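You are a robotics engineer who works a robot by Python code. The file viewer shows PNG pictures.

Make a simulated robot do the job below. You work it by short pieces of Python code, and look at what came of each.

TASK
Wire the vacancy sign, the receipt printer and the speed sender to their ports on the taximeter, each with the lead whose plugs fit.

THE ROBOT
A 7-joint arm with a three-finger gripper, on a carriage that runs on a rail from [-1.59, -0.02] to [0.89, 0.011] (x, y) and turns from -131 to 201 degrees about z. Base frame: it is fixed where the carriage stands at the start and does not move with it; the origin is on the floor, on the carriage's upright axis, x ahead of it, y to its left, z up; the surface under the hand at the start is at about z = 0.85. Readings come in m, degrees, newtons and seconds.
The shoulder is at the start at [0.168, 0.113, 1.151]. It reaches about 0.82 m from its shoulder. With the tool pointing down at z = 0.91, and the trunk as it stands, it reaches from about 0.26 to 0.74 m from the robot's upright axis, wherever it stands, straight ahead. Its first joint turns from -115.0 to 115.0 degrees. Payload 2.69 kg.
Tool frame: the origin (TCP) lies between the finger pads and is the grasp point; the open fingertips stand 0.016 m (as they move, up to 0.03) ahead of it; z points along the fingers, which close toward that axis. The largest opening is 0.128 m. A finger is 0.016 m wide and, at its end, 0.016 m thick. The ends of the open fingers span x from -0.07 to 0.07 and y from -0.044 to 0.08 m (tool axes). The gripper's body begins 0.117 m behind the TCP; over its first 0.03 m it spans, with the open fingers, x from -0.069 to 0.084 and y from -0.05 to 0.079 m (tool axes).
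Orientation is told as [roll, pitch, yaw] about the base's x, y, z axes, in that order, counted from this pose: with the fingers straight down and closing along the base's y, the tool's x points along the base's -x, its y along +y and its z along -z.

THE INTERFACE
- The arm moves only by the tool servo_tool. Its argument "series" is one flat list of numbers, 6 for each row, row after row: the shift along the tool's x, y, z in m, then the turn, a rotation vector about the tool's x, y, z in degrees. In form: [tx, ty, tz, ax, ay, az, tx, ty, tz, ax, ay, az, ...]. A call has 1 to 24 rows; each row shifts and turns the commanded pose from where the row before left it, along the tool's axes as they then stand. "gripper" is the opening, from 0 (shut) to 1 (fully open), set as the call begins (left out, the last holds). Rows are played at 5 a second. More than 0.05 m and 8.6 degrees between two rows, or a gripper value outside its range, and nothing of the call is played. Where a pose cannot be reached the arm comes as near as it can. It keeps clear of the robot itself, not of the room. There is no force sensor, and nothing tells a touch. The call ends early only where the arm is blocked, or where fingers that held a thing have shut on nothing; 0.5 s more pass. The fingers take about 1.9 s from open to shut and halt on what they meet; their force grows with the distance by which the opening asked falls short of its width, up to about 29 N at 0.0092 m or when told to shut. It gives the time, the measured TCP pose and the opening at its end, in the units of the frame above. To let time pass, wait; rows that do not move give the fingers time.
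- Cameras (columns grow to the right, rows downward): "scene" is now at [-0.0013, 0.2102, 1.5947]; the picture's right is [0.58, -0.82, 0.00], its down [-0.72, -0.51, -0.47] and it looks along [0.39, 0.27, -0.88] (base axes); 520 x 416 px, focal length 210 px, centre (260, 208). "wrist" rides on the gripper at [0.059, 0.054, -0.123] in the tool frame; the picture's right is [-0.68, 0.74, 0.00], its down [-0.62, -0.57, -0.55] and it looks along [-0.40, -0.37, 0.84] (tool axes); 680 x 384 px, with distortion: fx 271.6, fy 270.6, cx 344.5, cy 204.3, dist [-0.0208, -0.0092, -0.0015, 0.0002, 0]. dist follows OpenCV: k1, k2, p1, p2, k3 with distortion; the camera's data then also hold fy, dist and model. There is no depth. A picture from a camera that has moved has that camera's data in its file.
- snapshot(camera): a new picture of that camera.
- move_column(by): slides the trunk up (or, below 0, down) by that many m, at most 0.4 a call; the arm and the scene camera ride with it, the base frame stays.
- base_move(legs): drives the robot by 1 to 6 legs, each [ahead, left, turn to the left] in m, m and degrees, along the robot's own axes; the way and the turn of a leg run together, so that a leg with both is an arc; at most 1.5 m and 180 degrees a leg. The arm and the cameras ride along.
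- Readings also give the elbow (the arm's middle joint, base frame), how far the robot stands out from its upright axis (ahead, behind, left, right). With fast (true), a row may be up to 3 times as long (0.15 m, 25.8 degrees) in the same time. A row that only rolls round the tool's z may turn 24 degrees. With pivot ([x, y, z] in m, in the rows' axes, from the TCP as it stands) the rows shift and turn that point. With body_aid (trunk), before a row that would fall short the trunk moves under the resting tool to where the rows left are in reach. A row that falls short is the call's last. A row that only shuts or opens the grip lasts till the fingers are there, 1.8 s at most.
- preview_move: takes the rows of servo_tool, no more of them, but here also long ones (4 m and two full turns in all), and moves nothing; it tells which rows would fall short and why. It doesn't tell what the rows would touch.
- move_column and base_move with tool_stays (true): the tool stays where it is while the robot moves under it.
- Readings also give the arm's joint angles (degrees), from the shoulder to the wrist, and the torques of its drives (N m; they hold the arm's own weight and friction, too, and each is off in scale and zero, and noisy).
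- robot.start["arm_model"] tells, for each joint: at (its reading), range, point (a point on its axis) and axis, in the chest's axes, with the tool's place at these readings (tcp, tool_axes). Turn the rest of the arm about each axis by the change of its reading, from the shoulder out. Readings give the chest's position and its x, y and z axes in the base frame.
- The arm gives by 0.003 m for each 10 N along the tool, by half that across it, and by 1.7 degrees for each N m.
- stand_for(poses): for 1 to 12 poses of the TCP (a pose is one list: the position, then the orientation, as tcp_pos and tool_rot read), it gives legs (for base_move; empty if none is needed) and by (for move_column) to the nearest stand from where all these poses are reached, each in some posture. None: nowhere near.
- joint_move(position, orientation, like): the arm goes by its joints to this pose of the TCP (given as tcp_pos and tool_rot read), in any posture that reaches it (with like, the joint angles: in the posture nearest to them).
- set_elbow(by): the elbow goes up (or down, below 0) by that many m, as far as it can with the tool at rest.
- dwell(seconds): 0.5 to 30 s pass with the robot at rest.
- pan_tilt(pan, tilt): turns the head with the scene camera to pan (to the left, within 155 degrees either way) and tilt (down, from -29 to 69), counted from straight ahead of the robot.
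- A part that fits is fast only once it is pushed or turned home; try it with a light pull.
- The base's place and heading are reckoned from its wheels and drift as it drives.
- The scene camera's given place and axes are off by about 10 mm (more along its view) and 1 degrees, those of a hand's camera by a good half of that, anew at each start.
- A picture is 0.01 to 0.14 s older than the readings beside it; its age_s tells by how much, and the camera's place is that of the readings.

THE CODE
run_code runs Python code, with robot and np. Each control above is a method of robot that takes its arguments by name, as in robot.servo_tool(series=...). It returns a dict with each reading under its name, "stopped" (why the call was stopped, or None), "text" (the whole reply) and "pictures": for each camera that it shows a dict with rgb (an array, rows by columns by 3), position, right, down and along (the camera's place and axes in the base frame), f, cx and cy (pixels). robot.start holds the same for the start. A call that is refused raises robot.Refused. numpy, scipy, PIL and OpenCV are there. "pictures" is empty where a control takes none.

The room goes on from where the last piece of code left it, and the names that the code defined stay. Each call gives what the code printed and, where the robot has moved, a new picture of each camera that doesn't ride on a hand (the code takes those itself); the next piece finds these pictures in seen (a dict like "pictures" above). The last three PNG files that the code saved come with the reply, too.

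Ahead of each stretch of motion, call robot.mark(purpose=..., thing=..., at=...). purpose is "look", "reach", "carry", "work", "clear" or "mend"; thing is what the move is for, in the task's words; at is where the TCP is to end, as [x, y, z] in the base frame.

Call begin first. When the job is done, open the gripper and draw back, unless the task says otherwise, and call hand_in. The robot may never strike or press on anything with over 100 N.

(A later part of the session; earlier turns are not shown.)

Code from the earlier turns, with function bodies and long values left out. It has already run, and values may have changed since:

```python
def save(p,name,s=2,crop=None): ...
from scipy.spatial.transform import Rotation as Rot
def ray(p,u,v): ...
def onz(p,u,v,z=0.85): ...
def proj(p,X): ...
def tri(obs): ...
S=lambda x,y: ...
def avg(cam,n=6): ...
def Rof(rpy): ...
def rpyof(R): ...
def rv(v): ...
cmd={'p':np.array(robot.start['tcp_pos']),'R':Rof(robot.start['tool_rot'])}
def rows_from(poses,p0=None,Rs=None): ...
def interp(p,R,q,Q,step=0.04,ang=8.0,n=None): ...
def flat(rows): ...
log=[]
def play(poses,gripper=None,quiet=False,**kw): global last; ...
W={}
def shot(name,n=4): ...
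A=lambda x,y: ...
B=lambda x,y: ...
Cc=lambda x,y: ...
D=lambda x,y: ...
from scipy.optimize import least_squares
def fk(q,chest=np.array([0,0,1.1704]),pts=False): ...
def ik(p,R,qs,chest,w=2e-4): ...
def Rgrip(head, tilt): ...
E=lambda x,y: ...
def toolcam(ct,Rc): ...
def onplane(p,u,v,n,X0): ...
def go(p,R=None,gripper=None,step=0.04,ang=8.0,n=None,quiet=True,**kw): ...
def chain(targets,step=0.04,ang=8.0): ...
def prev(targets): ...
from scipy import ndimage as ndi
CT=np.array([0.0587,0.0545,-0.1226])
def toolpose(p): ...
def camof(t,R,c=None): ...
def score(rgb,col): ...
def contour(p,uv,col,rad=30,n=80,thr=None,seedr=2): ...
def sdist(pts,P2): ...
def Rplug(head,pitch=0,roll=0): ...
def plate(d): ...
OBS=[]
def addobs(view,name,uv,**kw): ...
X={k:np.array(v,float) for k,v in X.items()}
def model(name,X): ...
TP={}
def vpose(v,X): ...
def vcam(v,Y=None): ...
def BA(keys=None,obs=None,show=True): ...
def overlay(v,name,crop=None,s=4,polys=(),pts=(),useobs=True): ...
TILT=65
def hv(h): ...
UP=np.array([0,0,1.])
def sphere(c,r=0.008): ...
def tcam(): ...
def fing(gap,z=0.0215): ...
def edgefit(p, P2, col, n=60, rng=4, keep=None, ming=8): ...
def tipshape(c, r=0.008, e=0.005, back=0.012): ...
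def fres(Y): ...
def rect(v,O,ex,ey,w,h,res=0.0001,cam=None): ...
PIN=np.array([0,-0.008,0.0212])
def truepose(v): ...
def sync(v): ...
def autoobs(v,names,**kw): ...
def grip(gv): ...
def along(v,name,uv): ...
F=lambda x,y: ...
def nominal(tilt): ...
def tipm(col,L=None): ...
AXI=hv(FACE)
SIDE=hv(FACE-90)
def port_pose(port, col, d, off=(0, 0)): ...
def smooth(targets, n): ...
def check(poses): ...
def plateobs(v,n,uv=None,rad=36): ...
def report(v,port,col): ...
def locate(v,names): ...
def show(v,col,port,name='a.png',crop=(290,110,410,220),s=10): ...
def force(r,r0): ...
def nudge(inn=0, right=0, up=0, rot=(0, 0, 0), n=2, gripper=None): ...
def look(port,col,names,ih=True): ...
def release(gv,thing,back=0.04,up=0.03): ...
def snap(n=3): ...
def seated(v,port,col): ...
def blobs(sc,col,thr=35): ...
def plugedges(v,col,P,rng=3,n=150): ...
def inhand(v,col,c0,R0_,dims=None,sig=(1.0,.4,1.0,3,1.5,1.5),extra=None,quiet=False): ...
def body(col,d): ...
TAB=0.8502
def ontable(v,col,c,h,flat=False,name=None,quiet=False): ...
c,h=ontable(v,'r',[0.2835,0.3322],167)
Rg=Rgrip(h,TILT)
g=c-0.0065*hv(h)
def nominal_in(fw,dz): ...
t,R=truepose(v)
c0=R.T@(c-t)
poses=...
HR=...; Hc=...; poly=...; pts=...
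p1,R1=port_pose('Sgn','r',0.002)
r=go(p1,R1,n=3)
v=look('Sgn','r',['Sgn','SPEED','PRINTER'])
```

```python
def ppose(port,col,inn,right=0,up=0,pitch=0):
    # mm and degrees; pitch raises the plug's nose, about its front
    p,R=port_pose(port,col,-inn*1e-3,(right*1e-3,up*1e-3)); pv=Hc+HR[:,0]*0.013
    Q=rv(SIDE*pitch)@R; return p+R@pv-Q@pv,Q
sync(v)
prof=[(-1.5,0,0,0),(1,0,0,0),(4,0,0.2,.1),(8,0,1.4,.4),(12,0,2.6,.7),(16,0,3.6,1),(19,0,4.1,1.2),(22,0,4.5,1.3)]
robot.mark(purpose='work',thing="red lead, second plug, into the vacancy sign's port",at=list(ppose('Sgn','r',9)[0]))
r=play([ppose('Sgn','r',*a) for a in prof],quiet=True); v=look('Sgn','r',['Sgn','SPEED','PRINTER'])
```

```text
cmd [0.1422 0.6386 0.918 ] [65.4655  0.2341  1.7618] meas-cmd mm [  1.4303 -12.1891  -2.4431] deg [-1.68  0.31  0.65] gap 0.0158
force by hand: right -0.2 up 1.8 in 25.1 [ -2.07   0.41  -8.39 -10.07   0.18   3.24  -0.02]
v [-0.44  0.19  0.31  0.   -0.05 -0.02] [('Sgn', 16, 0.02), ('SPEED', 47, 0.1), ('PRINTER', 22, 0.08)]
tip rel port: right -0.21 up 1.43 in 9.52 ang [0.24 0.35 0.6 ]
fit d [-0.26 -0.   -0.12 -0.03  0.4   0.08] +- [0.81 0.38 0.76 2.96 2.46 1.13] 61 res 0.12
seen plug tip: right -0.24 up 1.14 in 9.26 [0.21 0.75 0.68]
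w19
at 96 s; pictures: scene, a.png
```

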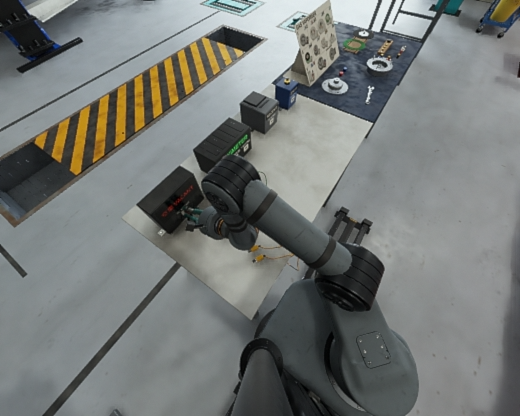

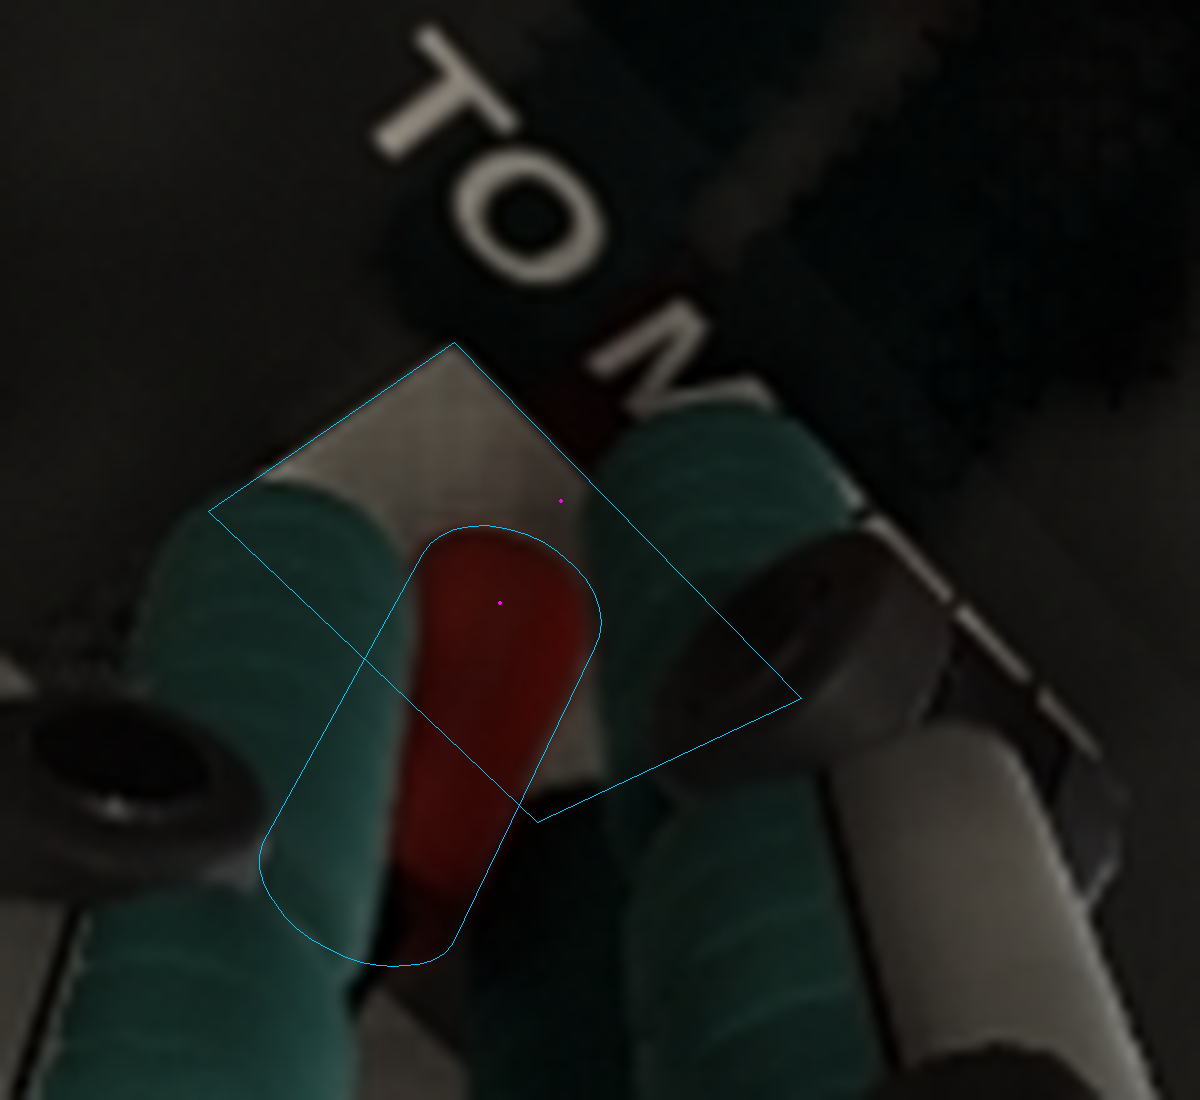

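```python
r=go(*ppose('Sgn','r',5.8,0,-0.5),n=4); v=look('Sgn','r',['Sgn','SPEED','PRINTER'])
```

```text
cmd [0.1424 0.6228 0.9138] [64.1657  0.2576  1.7562] meas-cmd mm [0.9323 2.4666 1.2646] deg [0.43 0.16 0.14] gap 0.0158
force by hand: right -1.4 up -1.4 in -3.1 [-0.56 -0.62  1.81  1.51 -0.48 -0.81 -0.01]
v [-0.2   0.48  0.28  0.01  0.03  0.02] [('Sgn', 16, 0.07), ('SPEED', 52, 0.07), ('PRINTER', 31, 0.06)]
tip rel port: right -0.20 up 1.20 in 9.39 ang [ 0.21 -0.46  0.15]
fit d [-0.39 -0.   -0.02  0.09 -1.02  0.47] +- [0.78 0.37 0.76 2.97 2.23 1.05] 71 res 0.11
seen plug tip: right -0.39 up 1.59 in 8.99 [ 0.3  -1.48  0.62]
w20
at 101 s; pictures: scene, a.png
```

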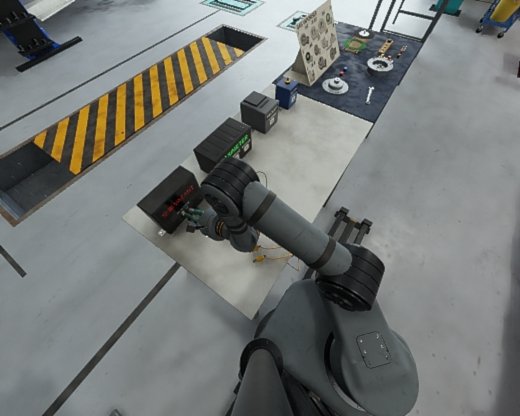

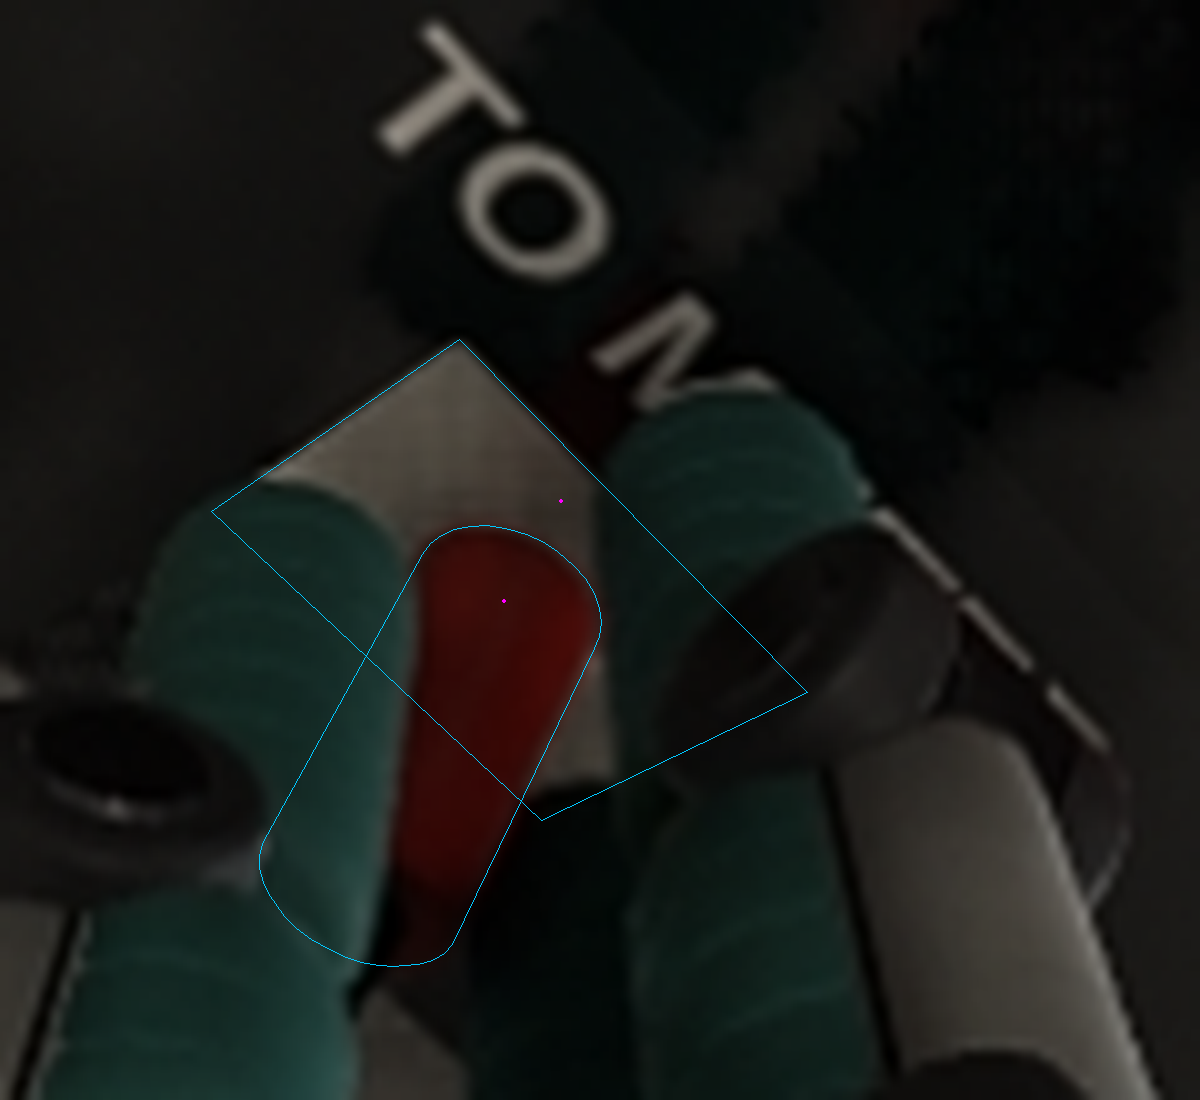

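```python
if check([(cmd['p']-0.04*AXI+0.03*UP,cmd['R'])]):
    r=release(0.2,'red lead, second plug'); v=snap(); save(W[v],'b.png',2); print(r['text'])
    locate(v,['Sgn']); pts,poly=seated(v,'Sgn','r'); overlay(v,'a.png',(290,105,380,190),10,polys=[poly],pts=[pts])
```

```text
every row is in reach
cmd [0.1429 0.5828 0.9438] [64.1657  0.2576  1.7562] meas-cmd mm [0.0297 2.7635 2.3646] deg [-0.07  0.04  0.14] gap 0.0257
w21
time_s: 105.7
tcp_pos: [0.1429, 0.5856, 0.9462]
tool_rot: [64.1, 0.3, 1.9]
finger_gap: 0.0257
joint angles: [-44.4, -50.6, 56.3, 140.5, 153.2, 97.0, -118.4]
joint torques: [-0.64, -0.44, -13.3, -1.55, -0.02, 1.48, -0.05]
elbow: [0.15, 0.3641, 1.2993]
joints allow a turn about the tool's z of: [300.0, -60.0]
trunk travel left (down, up): [-0.788, 0.202]
robot x, y, heading: [0.0041, 0.0003, -0.2]
stands out: [1.101, 1.801, 0.624, 0.219]
chest position: [-0.0009, 0.0006, 1.1711]
chest axes: [[1.0, 0.0, 0.0], [0.0, 1.0, 0.0001], [0.0, -0.0001, 1.0]]
head pan, tilt: [35.2, 61.7]
v [ 0.42 -0.41 -0.21 -0.03 -0.02 -0.02] [('Sgn', 56, 0.06)]
fit d [ 0.72 -0.07  0.02 -0.07 -0.29 -0.02] +- [0.33 0.1  0.19 1.   0.91 0.58] 105 res 0.21
Sgn gap between body and plate 0.3 mm, right 0.1 up 0.0
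at 106 s; pictures: scene, b.png, a.png
```

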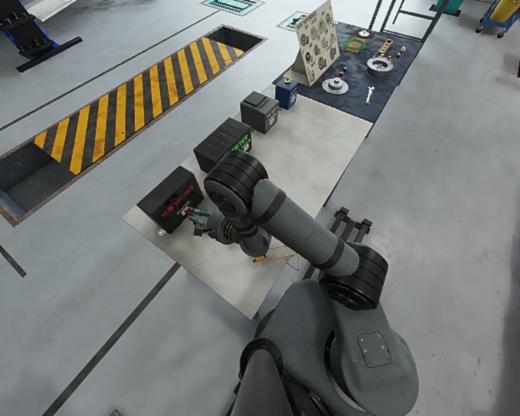

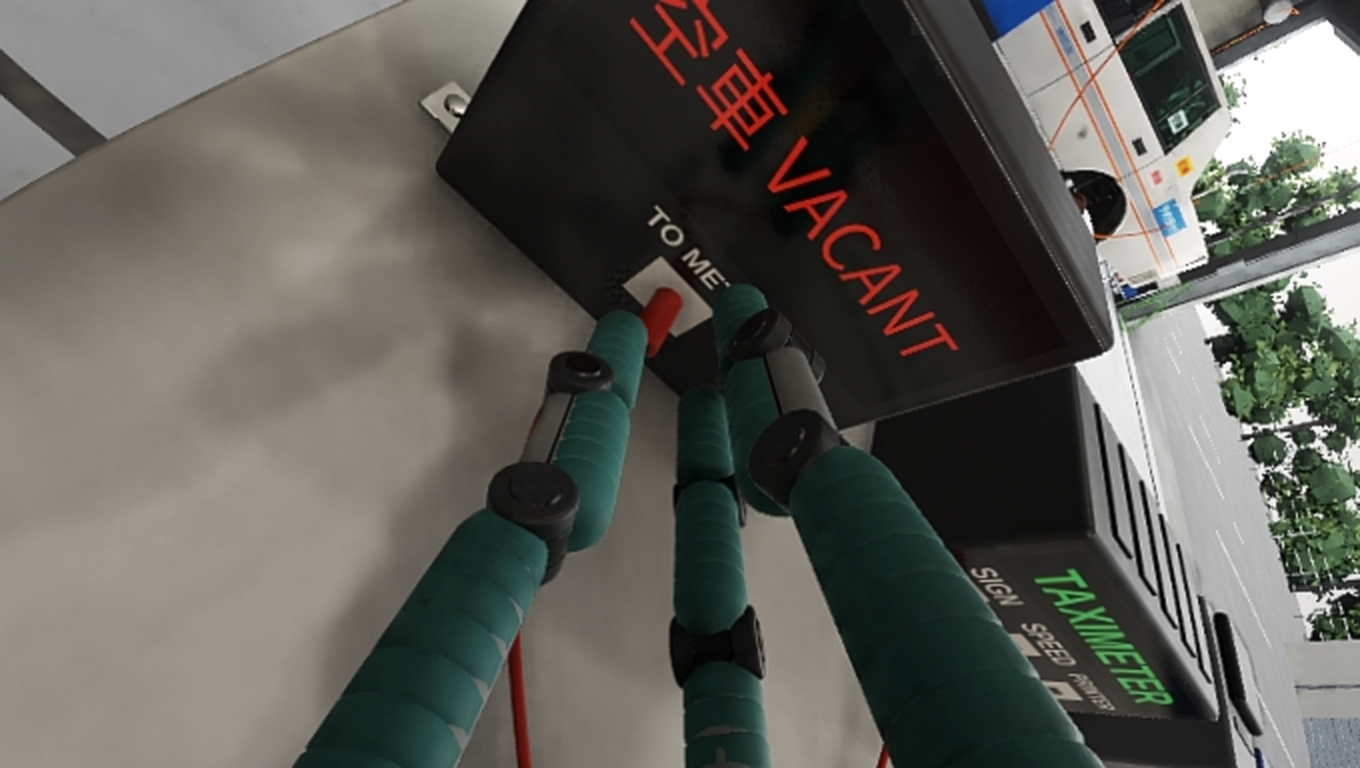

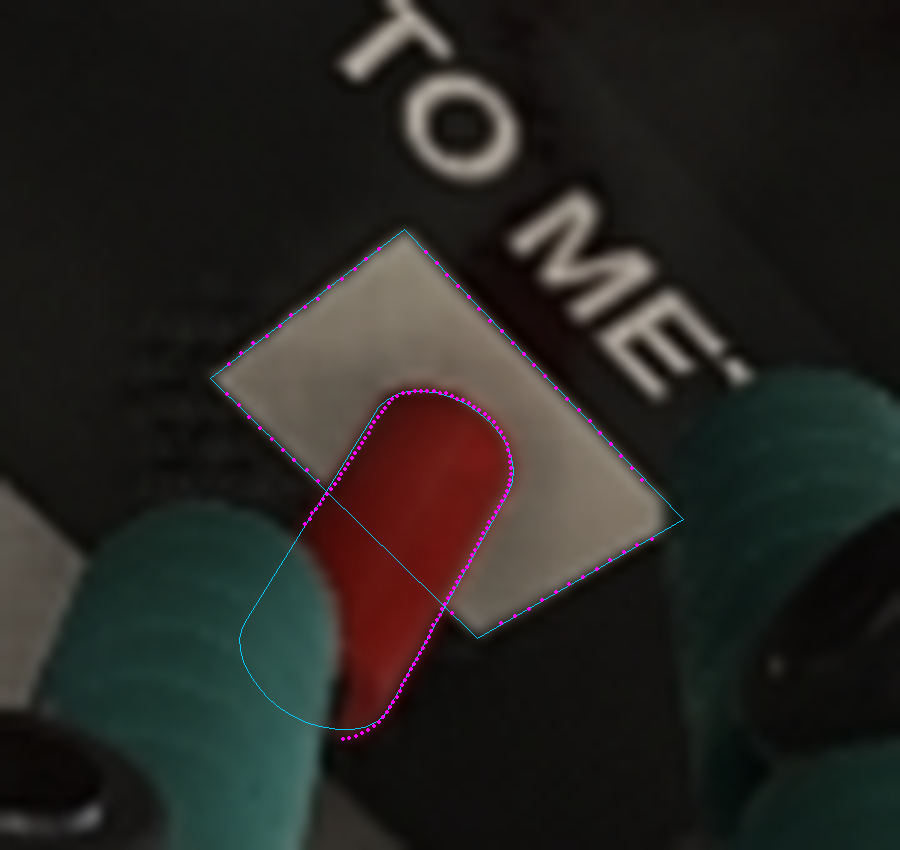

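```python
robot.mark(purpose='reach',thing='green lead, first plug',at=[0.216,0.471,0.885])
r=robot.base_move(legs=[[0.25,0.004,0]]); last=r; print(r['text'])
v=snap(); save(W[v],'b.png',2)
sc=avg('scene',2); u=proj(sc,[0.25,0.48,0.85])[0]; print(u); save(sc,'c.png',7,(int(u[0])-100,int(u[1])-95,int(u[0])+110,int(u[1])+85))
```

```text
time_s: 107.8
tcp_pos: [0.3926, 0.5875, 0.946]
tool_rot: [64.3, 0.5, 1.8]
finger_gap: 0.0257
joint angles: [-44.3, -50.7, 56.4, 140.4, 153.0, 97.2, -118.3]
joint torques: [-0.1, -0.3, -13.17, -1.46, -0.09, 1.4, -0.06]
elbow: [0.3969, 0.3664, 1.2994]
trunk travel left (down, up): [-0.788, 0.202]
robot x, y, heading: [0.2445, 0.0033, -0.3]
stands out: [0.856, 2.048, 0.624, 0.219]
chest position: [0.2464, 0.0026, 1.1709]
chest axes: [[1.0, -0.0034, -0.0004], [0.0034, 1.0, 0.0001], [0.0004, -0.0001, 1.0]]
head pan, tilt: [35.2, 61.7]
w22
[197.9642 269.8425]
at 108 s; pictures: scene, b.png, c.png
```

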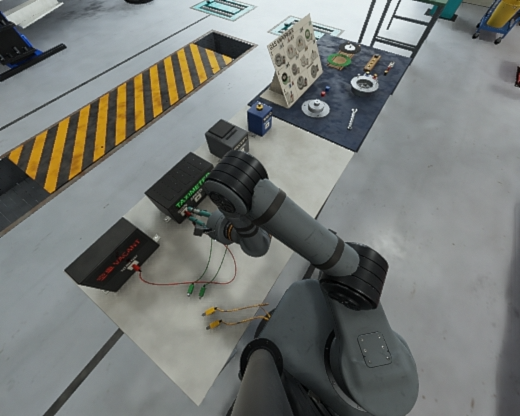

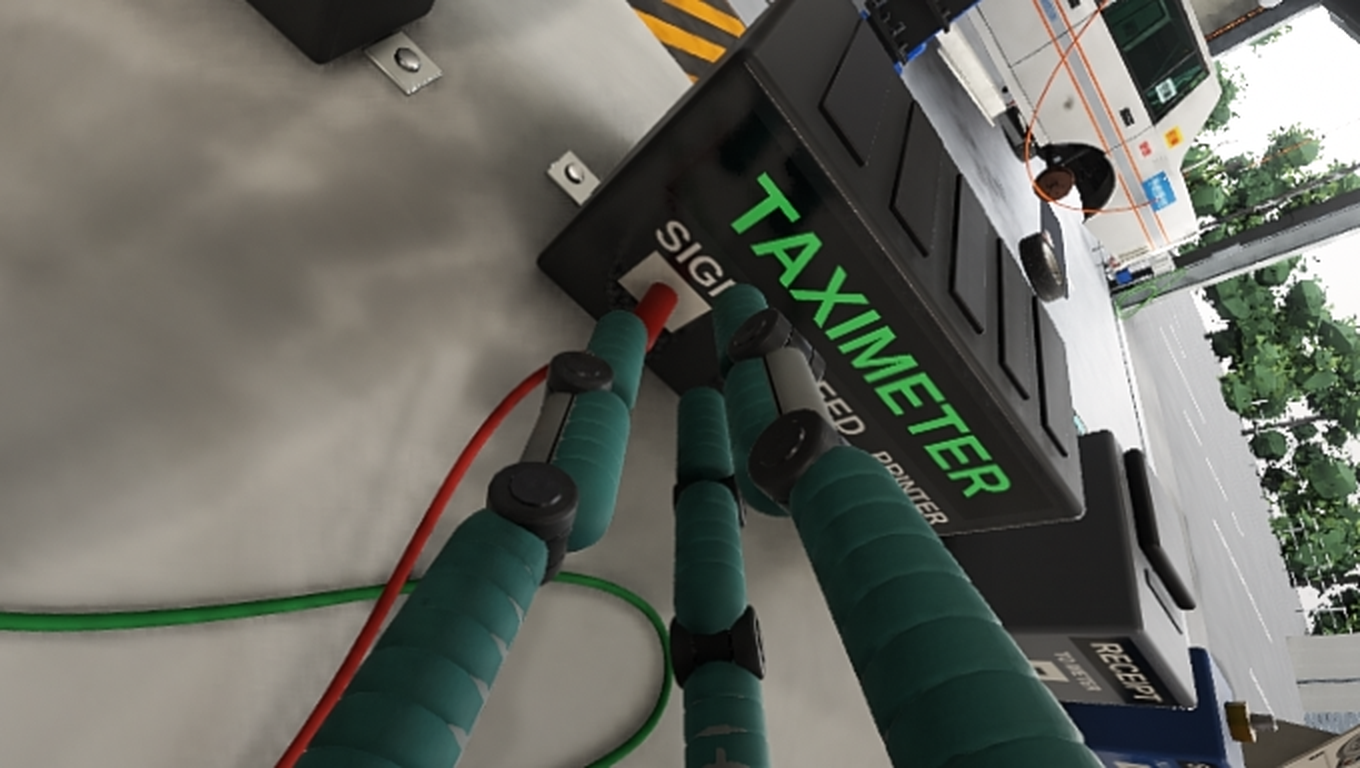

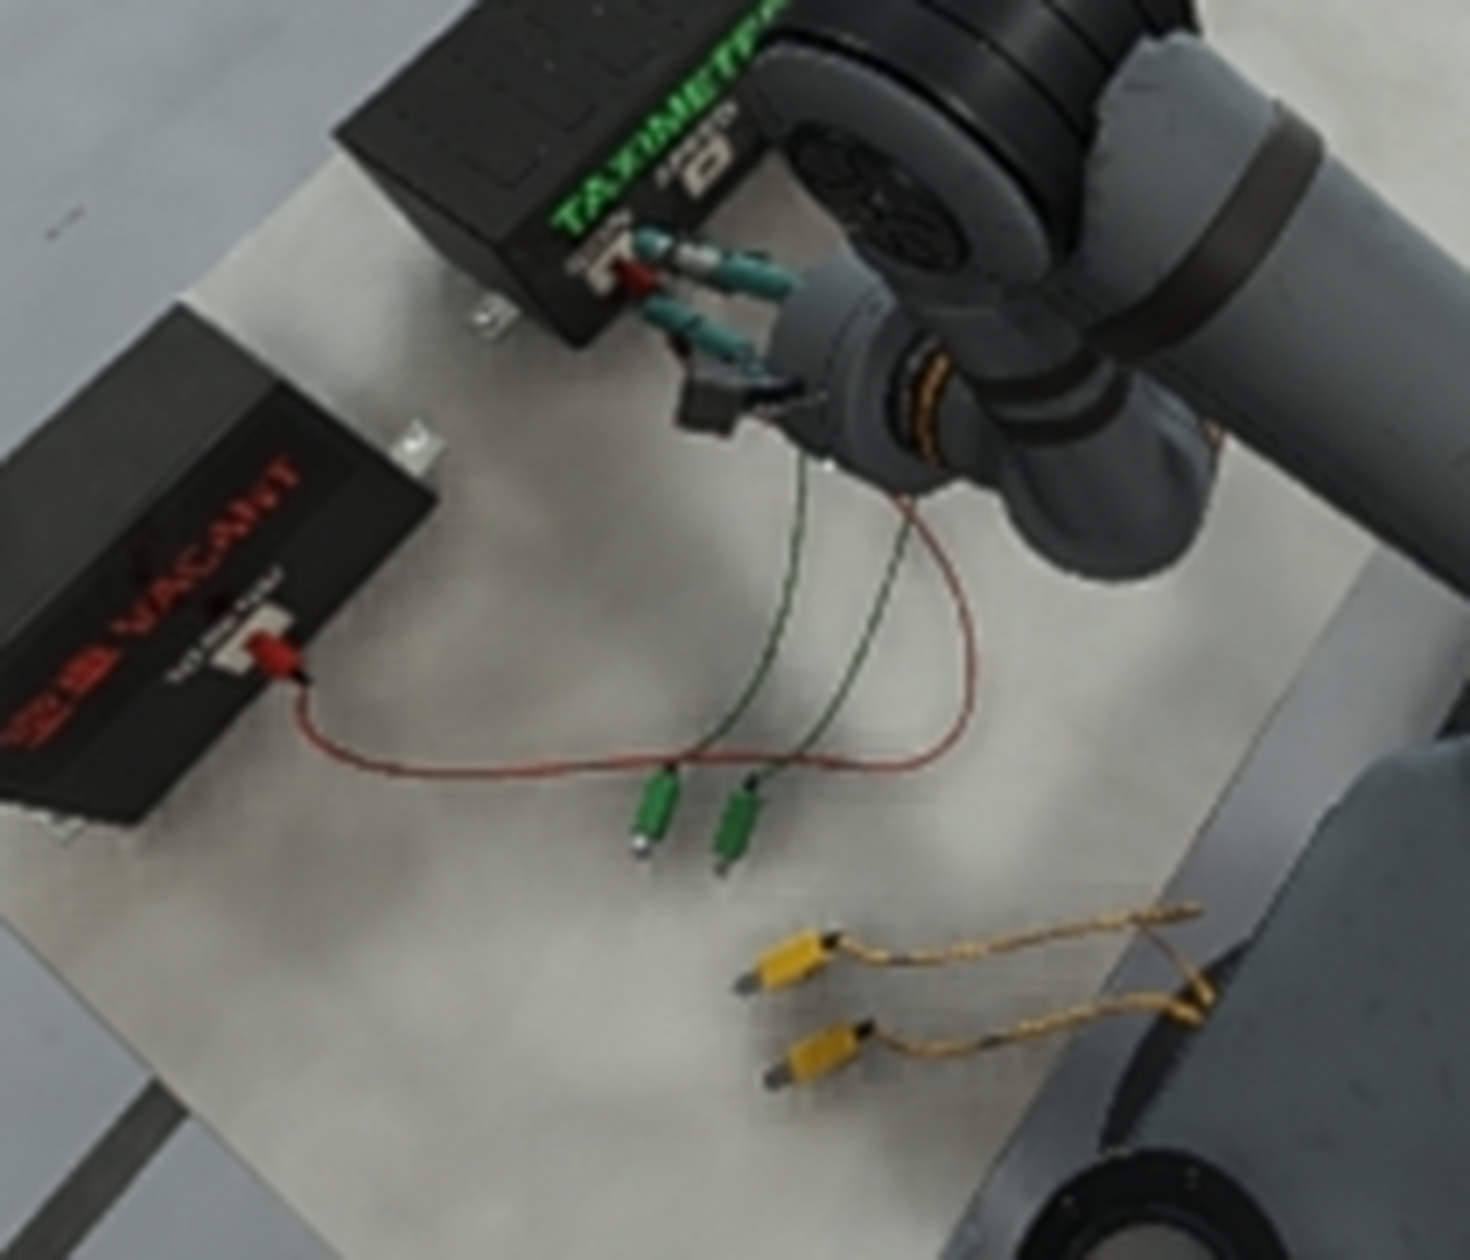

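```python
OFF={'t':np.zeros(3),'R':np.eye(3)}
_toolpose=toolpose
for k in W:
    if k not in TP: TP[k]=toolpose(W[k])
def toolpose(p):
    t,R=_toolpose(p); return OFF['R']@t+OFF['t'],OFF['R']@R
# match the taximeter's face between w14 and w22
def facefit(v,ref,O,w,h,sig=(5,5,.5,.1,.1,.5)):
    res=0.0005; a=(np.arange(int(w/res))+.5)*res-w/2; b=h/2-(np.arange(int(h/res))+.5)*res; aa,bb=np.meshgrid(a,b); P=O+aa.reshape(-1,1)*SIDE+bb.reshape(-1,1)*UP
    def samp(img,cam): uv=proj(cam,P)-.5; return ndi.map_coordinates(img,[uv[:,1],uv[:,0]],order=1,mode='nearest')
    def fm(v):
        c=ndi.gaussian_filter(W[v]['rgb'].astype(float),(1,1,0)); m=((c[...,1]+c[...,2])/2-c[...,0]>0.12*c.mean(2)+2)&(c[...,2]>0.75*c[...,1]); return ndi.binary_dilation(ndi.binary_opening(m,iterations=3),iterations=9).astype(float)
    t,R=truepose(v); ok=(samp(fm(ref),vcam(ref))<.1)&(samp(fm(v),vcam(v))<.1); x=np.zeros(6)
    for sg in(3,1.5,0.8):
        f_=lambda v:(lambda g:ndi.gaussian_filter(g,sg)-ndi.gaussian_filter(g,4*sg))(W[v]['rgb'].astype(float).max(2))
        A_=samp(f_(ref),vcam(ref))[ok]; img=f_(v)
        def f(x):
            B_=samp(img,camof(t+x[:3]*1e-3,rv(x[3:])@R,X['cal']))[ok]; return np.r_[(B_/B_.std()-A_/A_.std())/2,x/np.array(sig)]
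        def jac(x): f0=f(x); return np.stack([(f(x+e*0.01)-f0)/0.01 for e in np.eye(6)],1)
        s=least_squares(f,x,jac,loss='soft_l1',max_nfev=15); x=s.x
    print('facefit',x.round(2),s.fun[:-6].std().round(3)); return x
x=facefit('w22','w14',X['SPEED']*1e-3+0.02*UP,0.21,0.08)
t,R=truepose('w22'); Q=rv([0,0,x[5]]); OFF['R']=Q; OFF['t']=t+np.r_[x[:2],0]*1e-3-Q@t; del TP['w22']; print(OFF)
locate('w22',['SIGN']); _=seated('w22','SIGN','r')
for ang,pts in[(-30,[(667,425),(611,568)]),(90,[(868,382),(898,510)])]:
    e=hv(ang); n=np.cross(e,[0,0,1]); n*=np.sign(n@CT)
    for a in pts:
        for hw in(0.008,0.010):
            P=onplane(tcam(),a[0]/2.3,a[1]/2.3,n,n*hw); print(ang,a,hw,'out %.1f z %.1f'%((P@e-0.02055)*1000,P[2]*1000))
Z=lambda x,y:(97+x/7,174+y/7)
print([ (onz(sc,*Z(*a),0.858)*1000).round() for a in[(655,805),(675,765),(735,825),(750,782),(700,757),(790,762),(900,767),(970,680),(910,510),(800,960),(825,1055)]])
sync('w22')
TILT=68
h=202.7; Rg=Rgrip(h,TILT); PIN=np.array([0,-0.0093,0.0212])
g=np.array([0.2094,0.4248,TAB+0.04])-0.006*hv(h)
poses=smooth([([0.33,0.50,0.96],Rgrip(140,TILT)),(g+0.035*UP-0.01*hv(h)-Rg@PIN,Rgrip(195,TILT)),(g-Rg@PIN,Rg)],16); print(len(poses))
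check(poses+[(g-0.032*UP-Rg@PIN,Rg),(g+[-0.016,0.037,-0.032]-Rg@PIN,Rg)])
```

```text
facefit [ 0.24  0.5  -0.71 -0.02 -0.06 -0.03] 0.148
{'t': array([-0.0001,  0.0007,  0.    ]), 'R': array([[ 1.    ,  0.0006,  0.    ],
       [-0.0006,  1.    , -0.    ],
       [-0.    ,  0.    ,  1.    ]])}
v [-0.02 -0.38 -0.35 -0.03  0.   -0.  ] [('SIGN', 59, 0.06)]
fit d [ 0.32  0.05 -0.01 -0.01 -0.19 -0.29] +- [0.35 0.1  0.19 1.   0.95 0.59] 103 res 0.11
SIGN gap between body and plate 0.7 mm, right -0.0 up -0.0
-30 (667, 425) 0.008 out 7.5 z -10.9
-30 (667, 425) 0.01 out 7.3 z -14.3
-30 (611, 568) 0.008 out 8.4 z -53.1
-30 (611, 568) 0.01 out 8.2 z -55.2
90 (868, 382) 0.008 out 7.5 z -10.4
90 (868, 382) 0.01 out 8.5 z -15.0
90 (898, 510) 0.008 out 7.5 z -51.1
90 (898, 510) 0.01 out 8.5 z -54.0
[array([190., 454., 858.]), array([209., 459., 858.]), array([205., 418., 858.]), array([224., 425., 858.]), array([218., 452., 858.]), array([241., 415., 858.]), array([270., 371., 858.]), array([321., 369., 858.]), array([371., 447., 858.]), array([180., 355., 858.]), array([158., 321., 858.])]
17
every row is in reach
at 108 s; pictures: scene
```

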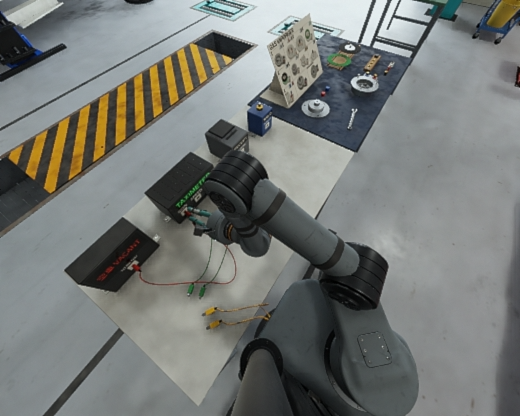

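```python
robot.mark(purpose='reach',thing='green lead, first plug',at=list(g-0.03*UP-Rg@PIN))
r=play(poses,gripper=0.26); v=snap(); save(W[v],'b.png',2.3)
sc=avg('scene',2); save(sc,'c.png',7,(97,174,307,354))
overlay(v,'a.png',(240,110,440,290),7,polys=[proj(vcam(v),model(n,X)) for n in['g1','g2']])
```

```text
time_s: 111.8
tcp_pos: [0.2319, 0.4341, 0.9043]
tool_rot: [68.0, 0.1, 112.8]
finger_gap: 0.0336
joint angles: [-44.6, -38.6, 77.1, 75.8, 23.4, 99.8, -97.0]
joint torques: [0.22, -0.63, -16.43, -2.55, 0.8, 1.5, 0.04]
elbow: [0.4542, 0.3993, 1.1997]
joints allow a turn about the tool's z of: [270.0, -80.0]
trunk travel left (down, up): [-0.788, 0.202]
robot x, y, heading: [0.2449, 0.0033, -0.3]
stands out: [0.855, 2.048, 0.587, 0.218]
chest position: [0.2465, 0.0026, 1.1709]
chest axes: [[1.0, -0.0033, 0.0], [0.0033, 1.0, 0.0], [0.0, 0.0, 1.0]]
head pan, tilt: [35.2, 61.7]
cmd [0.2299 0.4334 0.9068] [ 68.    0.  112.7] meas-cmd mm [ 2.0451  0.7435 -2.4645] deg [-0.09 -0.04  0.1 ] gap 0.0336
w23
at 112 s; pictures: scene, b.png, c.png, a.png
```

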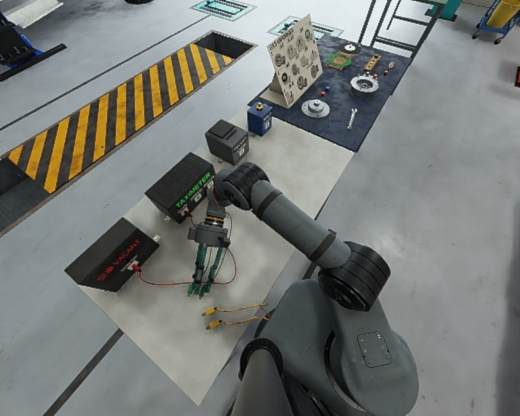

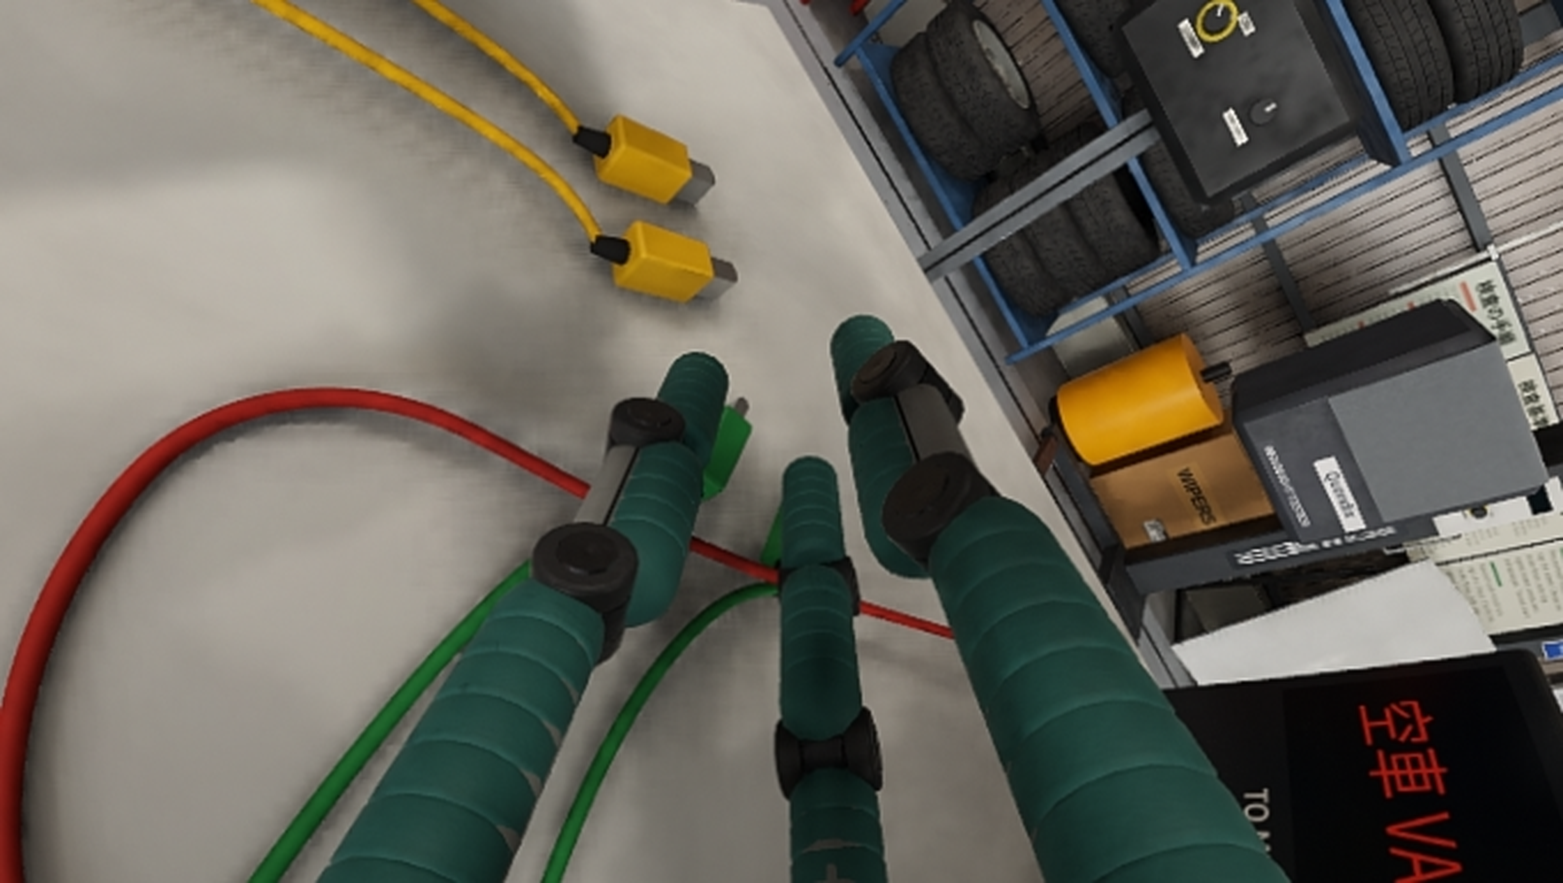

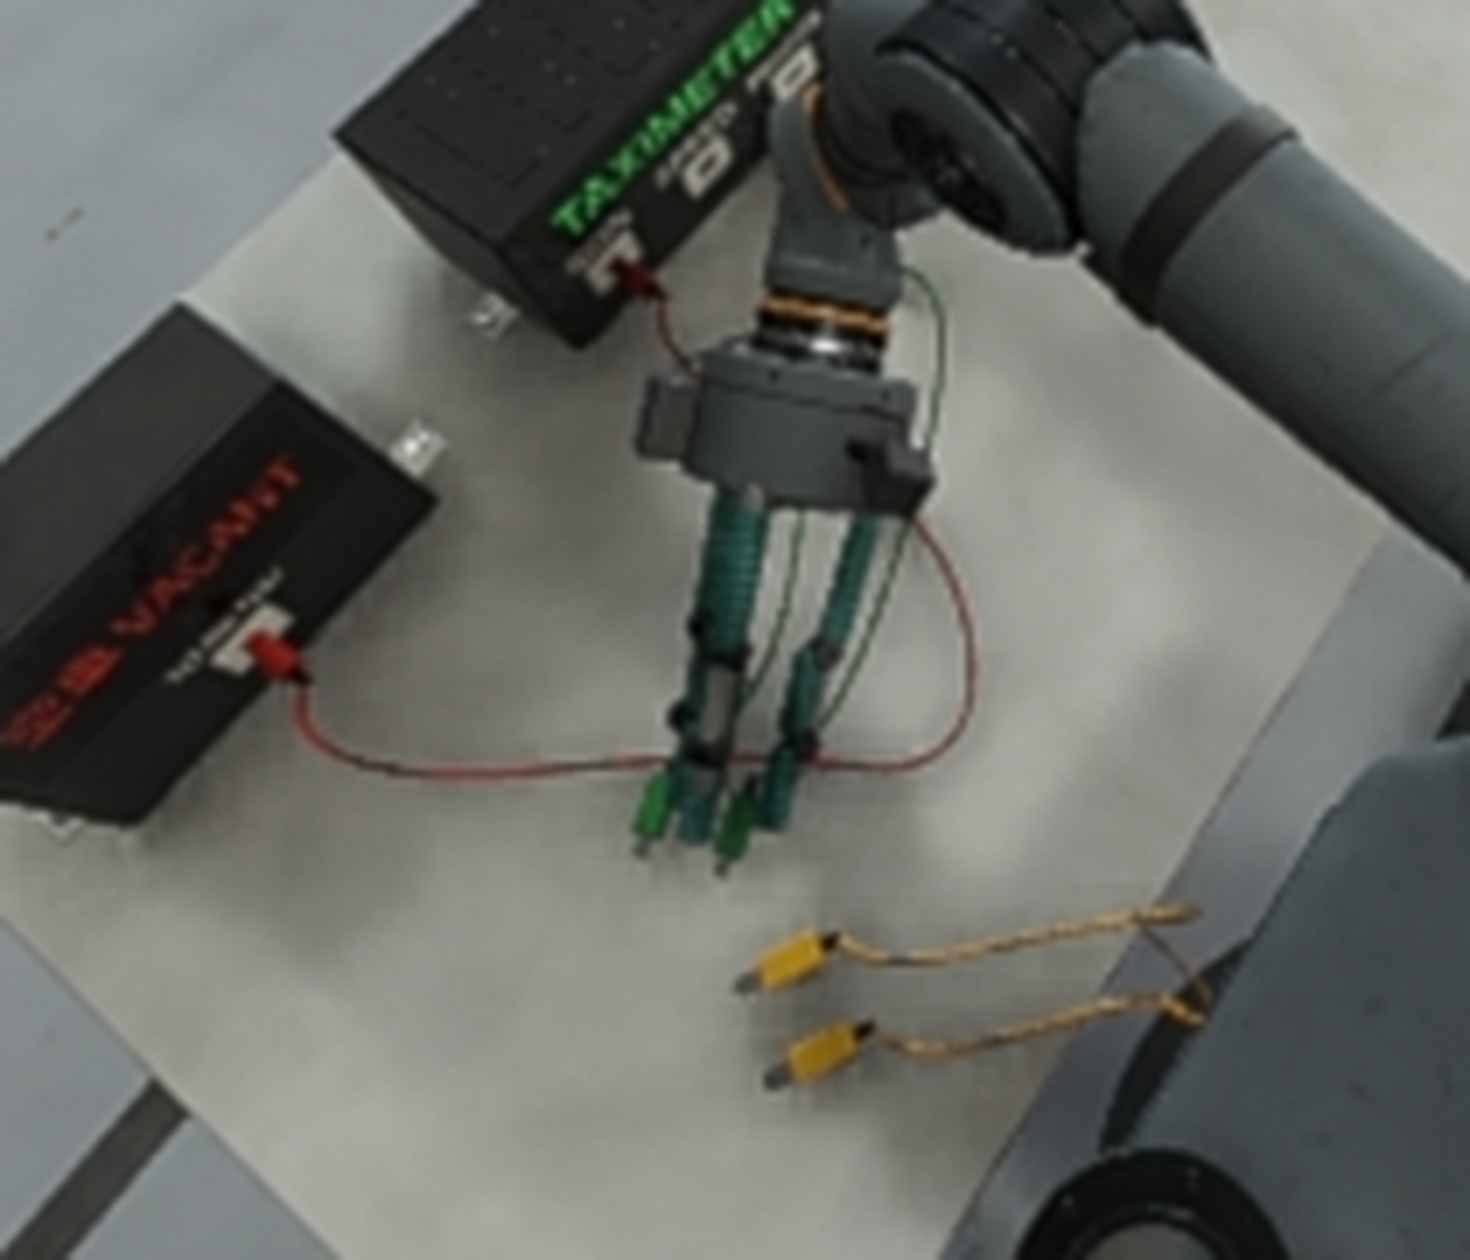

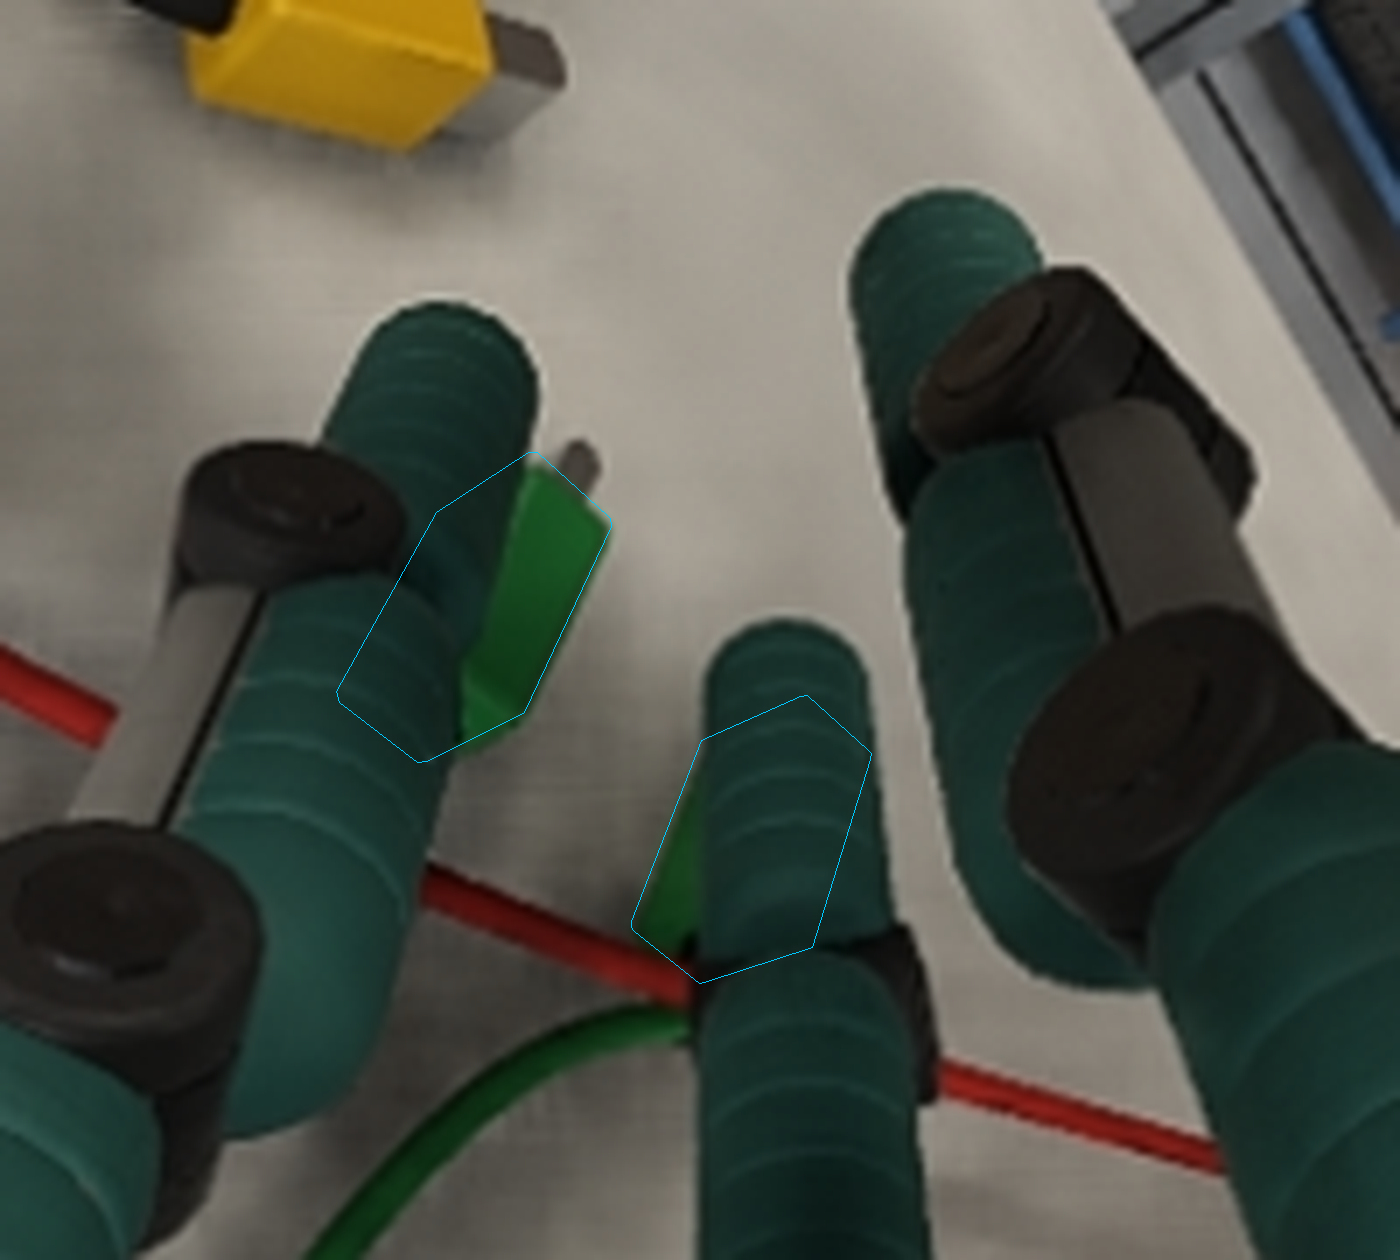

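```python
def plugobs(v,n):
    OBS[:]=[o for o in OBS if not(o[0]==v and o[1]==n)]; OBS.append((v,n,plugedges(v,n[0],proj(vcam(v),model(n,X)),3,90)))
plugobs(v,'y1'); plugobs(v,'y2'); plugobs(v,'g1'); locate(v,[])
c=X['g1'][:3]*1e-3; h=202.7
for a in[(585,492),(692,546),(778,576),(860,608)]:
    P=onz(vcam(v),a[0]/2.3,a[1]/2.3,0.862)-c; print('red strand fw %.0f left %.0f'%(P@hv(h)*1e3,P@hv(h+90)*1e3))
def topple(c,h,col,side,gap,fw=-0.003):
    # side +1: roll it to its left with the right finger; -1: to its right with the left finger
    R=Rgrip(h,TILT); L=hv(h+90)*side; d=X['d'+col]*1e-3; piv=np.array([c[0],c[1],TAB])+L*d[1]/2+fw*hv(h)
    f=fing(gap,0.0212)[1 if side>0 else 2]; e=(d[1]-0.0116)*1e3
    path=[(-22.5-e,28),(-22.8-e,18),(-22.5-e,13),(-19.5-e,15.5),(-16.5-e,18.5),(-13-e*.7,21.5),(-9,23.5+e*.5),(-4,24.5+e*.5),(1,24.5+e*.5)]
    out=[(piv+L*a*1e-3+UP*b*1e-3-R@f,R) for a,b in path]
    cf=np.array([c[0],c[1],TAB])+L*(d[1]+d[2])/2
    out+=[out[-1],(cf-0.007*hv(h)+0.026*UP-R@PIN,R),(cf-0.008*hv(h)+0.022*UP-R@PIN,R)]
    return out,cf
sync(v); poses,cf=topple(c,h,'g',1,0.0336)
robot.mark(purpose='work',thing='green lead, first plug: roll it flat to match its slot',at=list(poses[-1][0]))
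r=play(poses,quiet=True); v=snap(); save(W[v],'b.png',6,(210,90,450,300))
```

```text
v [-0.31 -0.75  0.25 -0.05  0.02  0.  ] [('y1', 82, 0.15), ('y2', 82, 0.12), ('g1', 41, 0.11)]
red strand fw -37 left 26
red strand fw -31 left -6
red strand fw -21 left -36
red strand fw -12 left -71
cmd [0.2373 0.4206 0.8888] [ 68.    0.  112.7] meas-cmd mm [-2.1443 -1.4398  2.2355] deg [-0.09 -0.04  0.  ] gap 0.0336
w24
at 115 s; pictures: scene, b.png
```

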